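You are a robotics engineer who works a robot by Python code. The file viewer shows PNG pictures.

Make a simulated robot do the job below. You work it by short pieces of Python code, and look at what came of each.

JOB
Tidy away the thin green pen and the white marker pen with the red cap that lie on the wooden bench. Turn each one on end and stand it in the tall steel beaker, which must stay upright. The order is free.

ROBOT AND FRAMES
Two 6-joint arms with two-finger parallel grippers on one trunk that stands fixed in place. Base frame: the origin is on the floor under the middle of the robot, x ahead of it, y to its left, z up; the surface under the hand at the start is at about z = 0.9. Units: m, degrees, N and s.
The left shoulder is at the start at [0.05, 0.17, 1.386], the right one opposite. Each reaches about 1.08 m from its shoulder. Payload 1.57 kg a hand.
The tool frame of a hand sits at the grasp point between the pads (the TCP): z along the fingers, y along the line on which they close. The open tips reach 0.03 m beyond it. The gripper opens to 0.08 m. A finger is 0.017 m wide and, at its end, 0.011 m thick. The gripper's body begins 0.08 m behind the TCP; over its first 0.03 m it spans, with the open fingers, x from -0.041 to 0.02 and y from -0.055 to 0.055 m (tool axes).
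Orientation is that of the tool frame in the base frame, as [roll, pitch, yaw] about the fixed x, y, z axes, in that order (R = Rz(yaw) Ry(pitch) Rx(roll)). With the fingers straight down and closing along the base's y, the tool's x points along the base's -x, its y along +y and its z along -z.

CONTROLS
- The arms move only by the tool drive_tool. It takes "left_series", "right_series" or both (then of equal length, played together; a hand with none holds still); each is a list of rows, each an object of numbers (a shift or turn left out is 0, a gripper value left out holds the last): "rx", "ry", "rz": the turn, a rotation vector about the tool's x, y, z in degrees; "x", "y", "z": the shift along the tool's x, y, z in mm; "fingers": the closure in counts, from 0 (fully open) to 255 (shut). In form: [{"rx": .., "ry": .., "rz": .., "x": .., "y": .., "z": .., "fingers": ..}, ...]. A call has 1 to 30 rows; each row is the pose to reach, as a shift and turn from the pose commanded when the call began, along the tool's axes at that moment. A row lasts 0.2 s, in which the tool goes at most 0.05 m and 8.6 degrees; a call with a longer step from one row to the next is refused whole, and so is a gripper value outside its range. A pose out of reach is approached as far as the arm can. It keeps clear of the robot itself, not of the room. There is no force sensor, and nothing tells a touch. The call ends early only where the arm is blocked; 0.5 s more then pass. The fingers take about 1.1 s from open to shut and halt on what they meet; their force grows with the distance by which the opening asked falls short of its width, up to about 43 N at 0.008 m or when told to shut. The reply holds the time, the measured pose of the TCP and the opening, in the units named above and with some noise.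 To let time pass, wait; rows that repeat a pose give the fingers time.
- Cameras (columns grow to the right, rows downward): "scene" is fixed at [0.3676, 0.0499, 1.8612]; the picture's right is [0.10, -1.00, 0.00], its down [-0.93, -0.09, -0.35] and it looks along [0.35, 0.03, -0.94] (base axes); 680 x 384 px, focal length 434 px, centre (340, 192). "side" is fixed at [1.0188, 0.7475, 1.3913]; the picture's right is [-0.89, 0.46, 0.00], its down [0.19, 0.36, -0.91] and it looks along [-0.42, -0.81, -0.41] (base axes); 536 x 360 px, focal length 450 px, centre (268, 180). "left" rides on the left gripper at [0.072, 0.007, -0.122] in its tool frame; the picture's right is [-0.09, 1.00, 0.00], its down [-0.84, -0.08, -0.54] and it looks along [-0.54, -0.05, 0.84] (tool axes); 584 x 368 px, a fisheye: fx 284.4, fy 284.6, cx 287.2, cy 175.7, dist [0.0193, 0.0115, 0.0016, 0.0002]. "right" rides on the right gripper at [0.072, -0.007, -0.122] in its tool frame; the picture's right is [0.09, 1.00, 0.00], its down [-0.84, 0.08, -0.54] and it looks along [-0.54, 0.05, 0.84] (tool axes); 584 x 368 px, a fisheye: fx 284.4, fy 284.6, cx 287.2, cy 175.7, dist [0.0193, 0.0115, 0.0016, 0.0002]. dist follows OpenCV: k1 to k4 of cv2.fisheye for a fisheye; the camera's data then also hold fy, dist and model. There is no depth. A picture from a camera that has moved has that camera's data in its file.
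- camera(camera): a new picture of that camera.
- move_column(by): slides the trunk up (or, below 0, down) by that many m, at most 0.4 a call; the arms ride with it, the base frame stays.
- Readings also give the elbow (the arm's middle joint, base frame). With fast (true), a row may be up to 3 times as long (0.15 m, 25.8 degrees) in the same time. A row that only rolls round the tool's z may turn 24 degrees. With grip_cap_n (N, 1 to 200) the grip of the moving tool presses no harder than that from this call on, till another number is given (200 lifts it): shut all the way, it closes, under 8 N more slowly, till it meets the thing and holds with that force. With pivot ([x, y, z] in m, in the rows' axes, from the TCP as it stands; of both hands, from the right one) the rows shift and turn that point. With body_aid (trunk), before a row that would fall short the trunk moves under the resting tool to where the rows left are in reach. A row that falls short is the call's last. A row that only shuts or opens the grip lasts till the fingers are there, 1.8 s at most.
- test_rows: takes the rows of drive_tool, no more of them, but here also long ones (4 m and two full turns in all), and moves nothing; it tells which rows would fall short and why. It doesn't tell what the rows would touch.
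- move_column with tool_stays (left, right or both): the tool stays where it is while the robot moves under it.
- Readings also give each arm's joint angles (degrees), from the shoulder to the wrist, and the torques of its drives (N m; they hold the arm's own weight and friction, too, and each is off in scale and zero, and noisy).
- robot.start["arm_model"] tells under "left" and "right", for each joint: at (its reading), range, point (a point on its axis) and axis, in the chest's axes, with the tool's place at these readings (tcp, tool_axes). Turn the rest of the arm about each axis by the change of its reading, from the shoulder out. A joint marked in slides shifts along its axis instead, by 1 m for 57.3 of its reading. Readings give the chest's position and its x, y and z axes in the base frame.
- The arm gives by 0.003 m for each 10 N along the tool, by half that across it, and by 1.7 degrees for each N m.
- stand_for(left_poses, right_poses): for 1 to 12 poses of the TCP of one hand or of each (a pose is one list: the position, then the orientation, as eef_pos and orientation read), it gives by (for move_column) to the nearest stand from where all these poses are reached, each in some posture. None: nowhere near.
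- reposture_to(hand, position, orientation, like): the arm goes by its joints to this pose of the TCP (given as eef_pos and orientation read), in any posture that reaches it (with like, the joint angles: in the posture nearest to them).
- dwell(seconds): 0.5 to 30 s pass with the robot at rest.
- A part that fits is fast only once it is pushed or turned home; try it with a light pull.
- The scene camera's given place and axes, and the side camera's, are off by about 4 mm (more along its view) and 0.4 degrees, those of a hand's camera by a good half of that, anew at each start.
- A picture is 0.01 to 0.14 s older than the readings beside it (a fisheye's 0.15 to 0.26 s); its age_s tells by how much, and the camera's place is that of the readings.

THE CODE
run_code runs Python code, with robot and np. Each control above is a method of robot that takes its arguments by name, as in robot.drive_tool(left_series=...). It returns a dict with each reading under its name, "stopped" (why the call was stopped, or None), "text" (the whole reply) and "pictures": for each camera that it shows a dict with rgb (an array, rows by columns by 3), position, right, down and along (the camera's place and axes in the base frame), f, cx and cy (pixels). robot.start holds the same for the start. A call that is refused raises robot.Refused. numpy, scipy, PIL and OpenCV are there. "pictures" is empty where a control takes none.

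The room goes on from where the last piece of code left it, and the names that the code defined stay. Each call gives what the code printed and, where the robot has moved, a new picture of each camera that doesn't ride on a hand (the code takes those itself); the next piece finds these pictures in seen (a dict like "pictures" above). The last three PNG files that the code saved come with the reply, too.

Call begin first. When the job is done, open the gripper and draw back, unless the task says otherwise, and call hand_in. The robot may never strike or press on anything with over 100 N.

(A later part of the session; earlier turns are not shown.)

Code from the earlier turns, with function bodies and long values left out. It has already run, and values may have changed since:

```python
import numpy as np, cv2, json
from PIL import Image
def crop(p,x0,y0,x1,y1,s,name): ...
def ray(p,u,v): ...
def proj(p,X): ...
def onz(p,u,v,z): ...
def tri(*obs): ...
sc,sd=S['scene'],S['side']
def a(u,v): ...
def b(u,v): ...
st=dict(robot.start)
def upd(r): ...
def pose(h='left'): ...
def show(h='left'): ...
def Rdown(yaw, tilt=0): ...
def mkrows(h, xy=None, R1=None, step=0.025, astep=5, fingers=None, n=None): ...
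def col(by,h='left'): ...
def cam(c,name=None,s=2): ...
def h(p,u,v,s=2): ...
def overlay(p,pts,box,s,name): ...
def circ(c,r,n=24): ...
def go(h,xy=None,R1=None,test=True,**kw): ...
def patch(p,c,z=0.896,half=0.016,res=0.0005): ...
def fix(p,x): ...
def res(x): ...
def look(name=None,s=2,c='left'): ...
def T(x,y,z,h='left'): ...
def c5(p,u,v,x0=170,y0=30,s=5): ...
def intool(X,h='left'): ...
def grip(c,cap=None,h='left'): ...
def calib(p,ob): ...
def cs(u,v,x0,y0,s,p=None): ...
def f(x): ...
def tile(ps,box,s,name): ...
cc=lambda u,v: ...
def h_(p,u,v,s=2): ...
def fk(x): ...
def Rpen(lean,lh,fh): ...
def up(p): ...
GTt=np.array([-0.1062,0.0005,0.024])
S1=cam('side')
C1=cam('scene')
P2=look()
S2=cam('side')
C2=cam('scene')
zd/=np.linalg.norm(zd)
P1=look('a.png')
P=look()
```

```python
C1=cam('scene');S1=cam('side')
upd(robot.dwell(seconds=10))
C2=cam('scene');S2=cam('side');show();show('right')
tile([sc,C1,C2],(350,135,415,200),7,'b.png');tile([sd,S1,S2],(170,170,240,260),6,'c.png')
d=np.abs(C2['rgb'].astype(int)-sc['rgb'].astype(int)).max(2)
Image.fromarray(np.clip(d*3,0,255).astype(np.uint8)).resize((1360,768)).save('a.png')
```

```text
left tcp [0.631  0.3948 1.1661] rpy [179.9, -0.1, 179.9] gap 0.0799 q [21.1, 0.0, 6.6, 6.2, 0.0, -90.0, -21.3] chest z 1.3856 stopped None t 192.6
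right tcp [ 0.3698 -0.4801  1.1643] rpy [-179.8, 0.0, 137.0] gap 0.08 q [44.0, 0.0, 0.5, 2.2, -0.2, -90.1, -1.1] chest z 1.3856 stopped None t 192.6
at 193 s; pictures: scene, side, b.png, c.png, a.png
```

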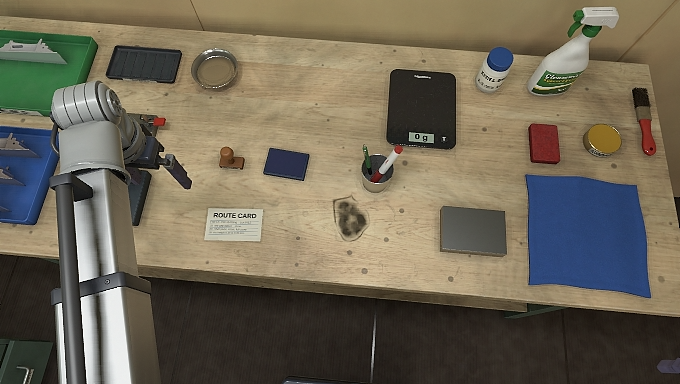

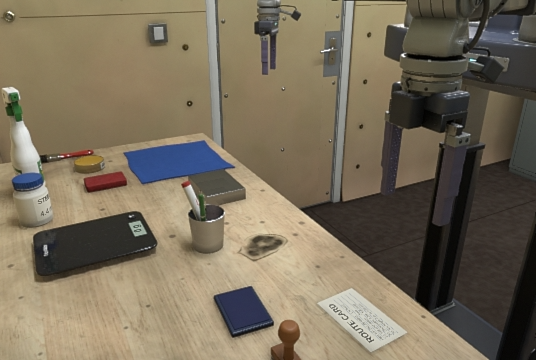

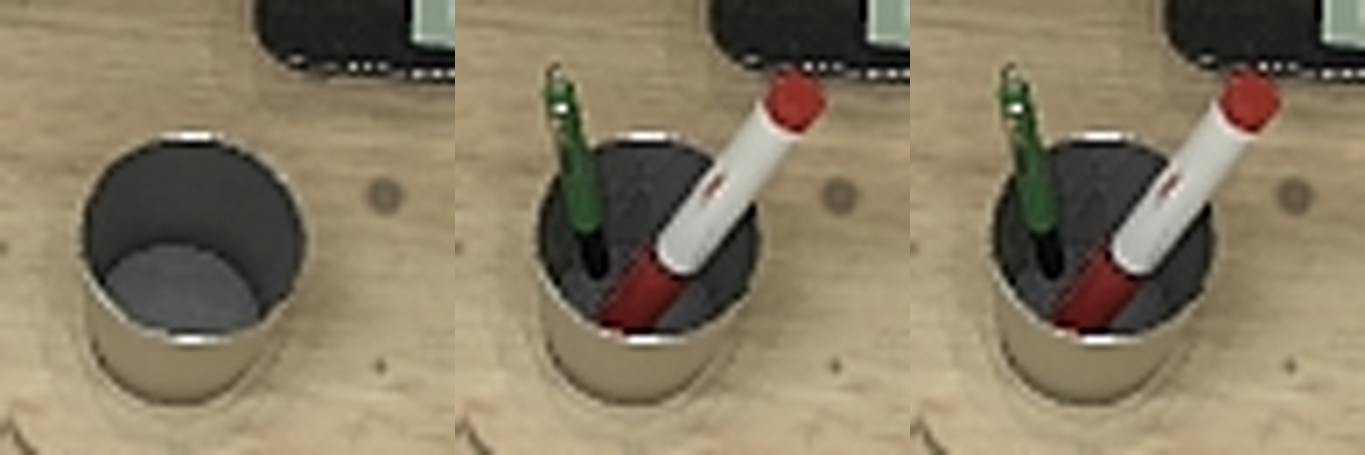

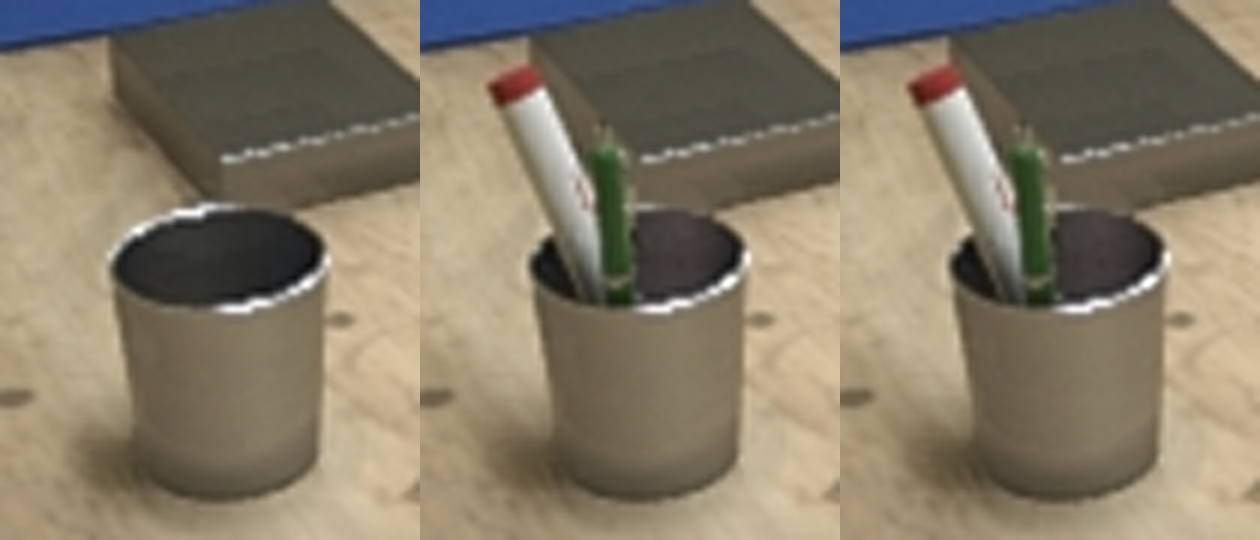

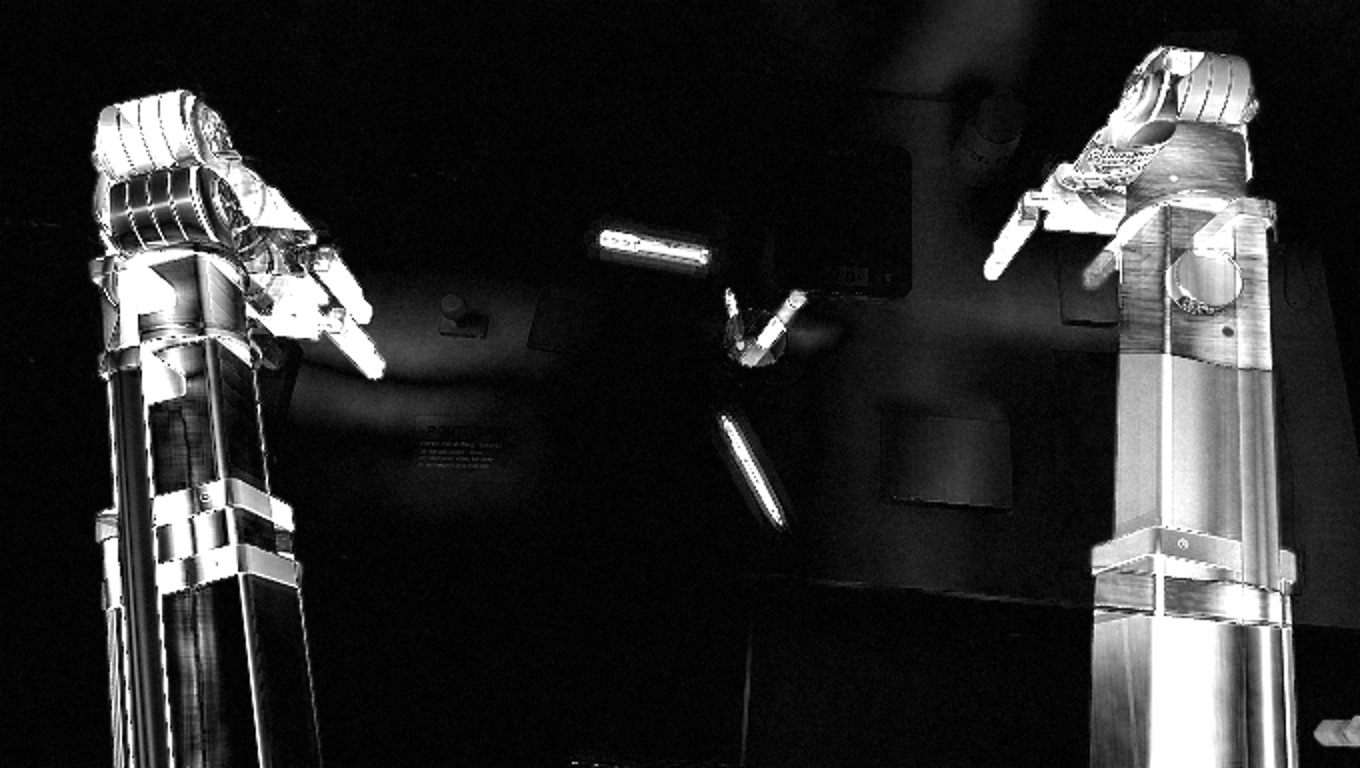

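Request:
hand_in()

```text
Handed in.
```

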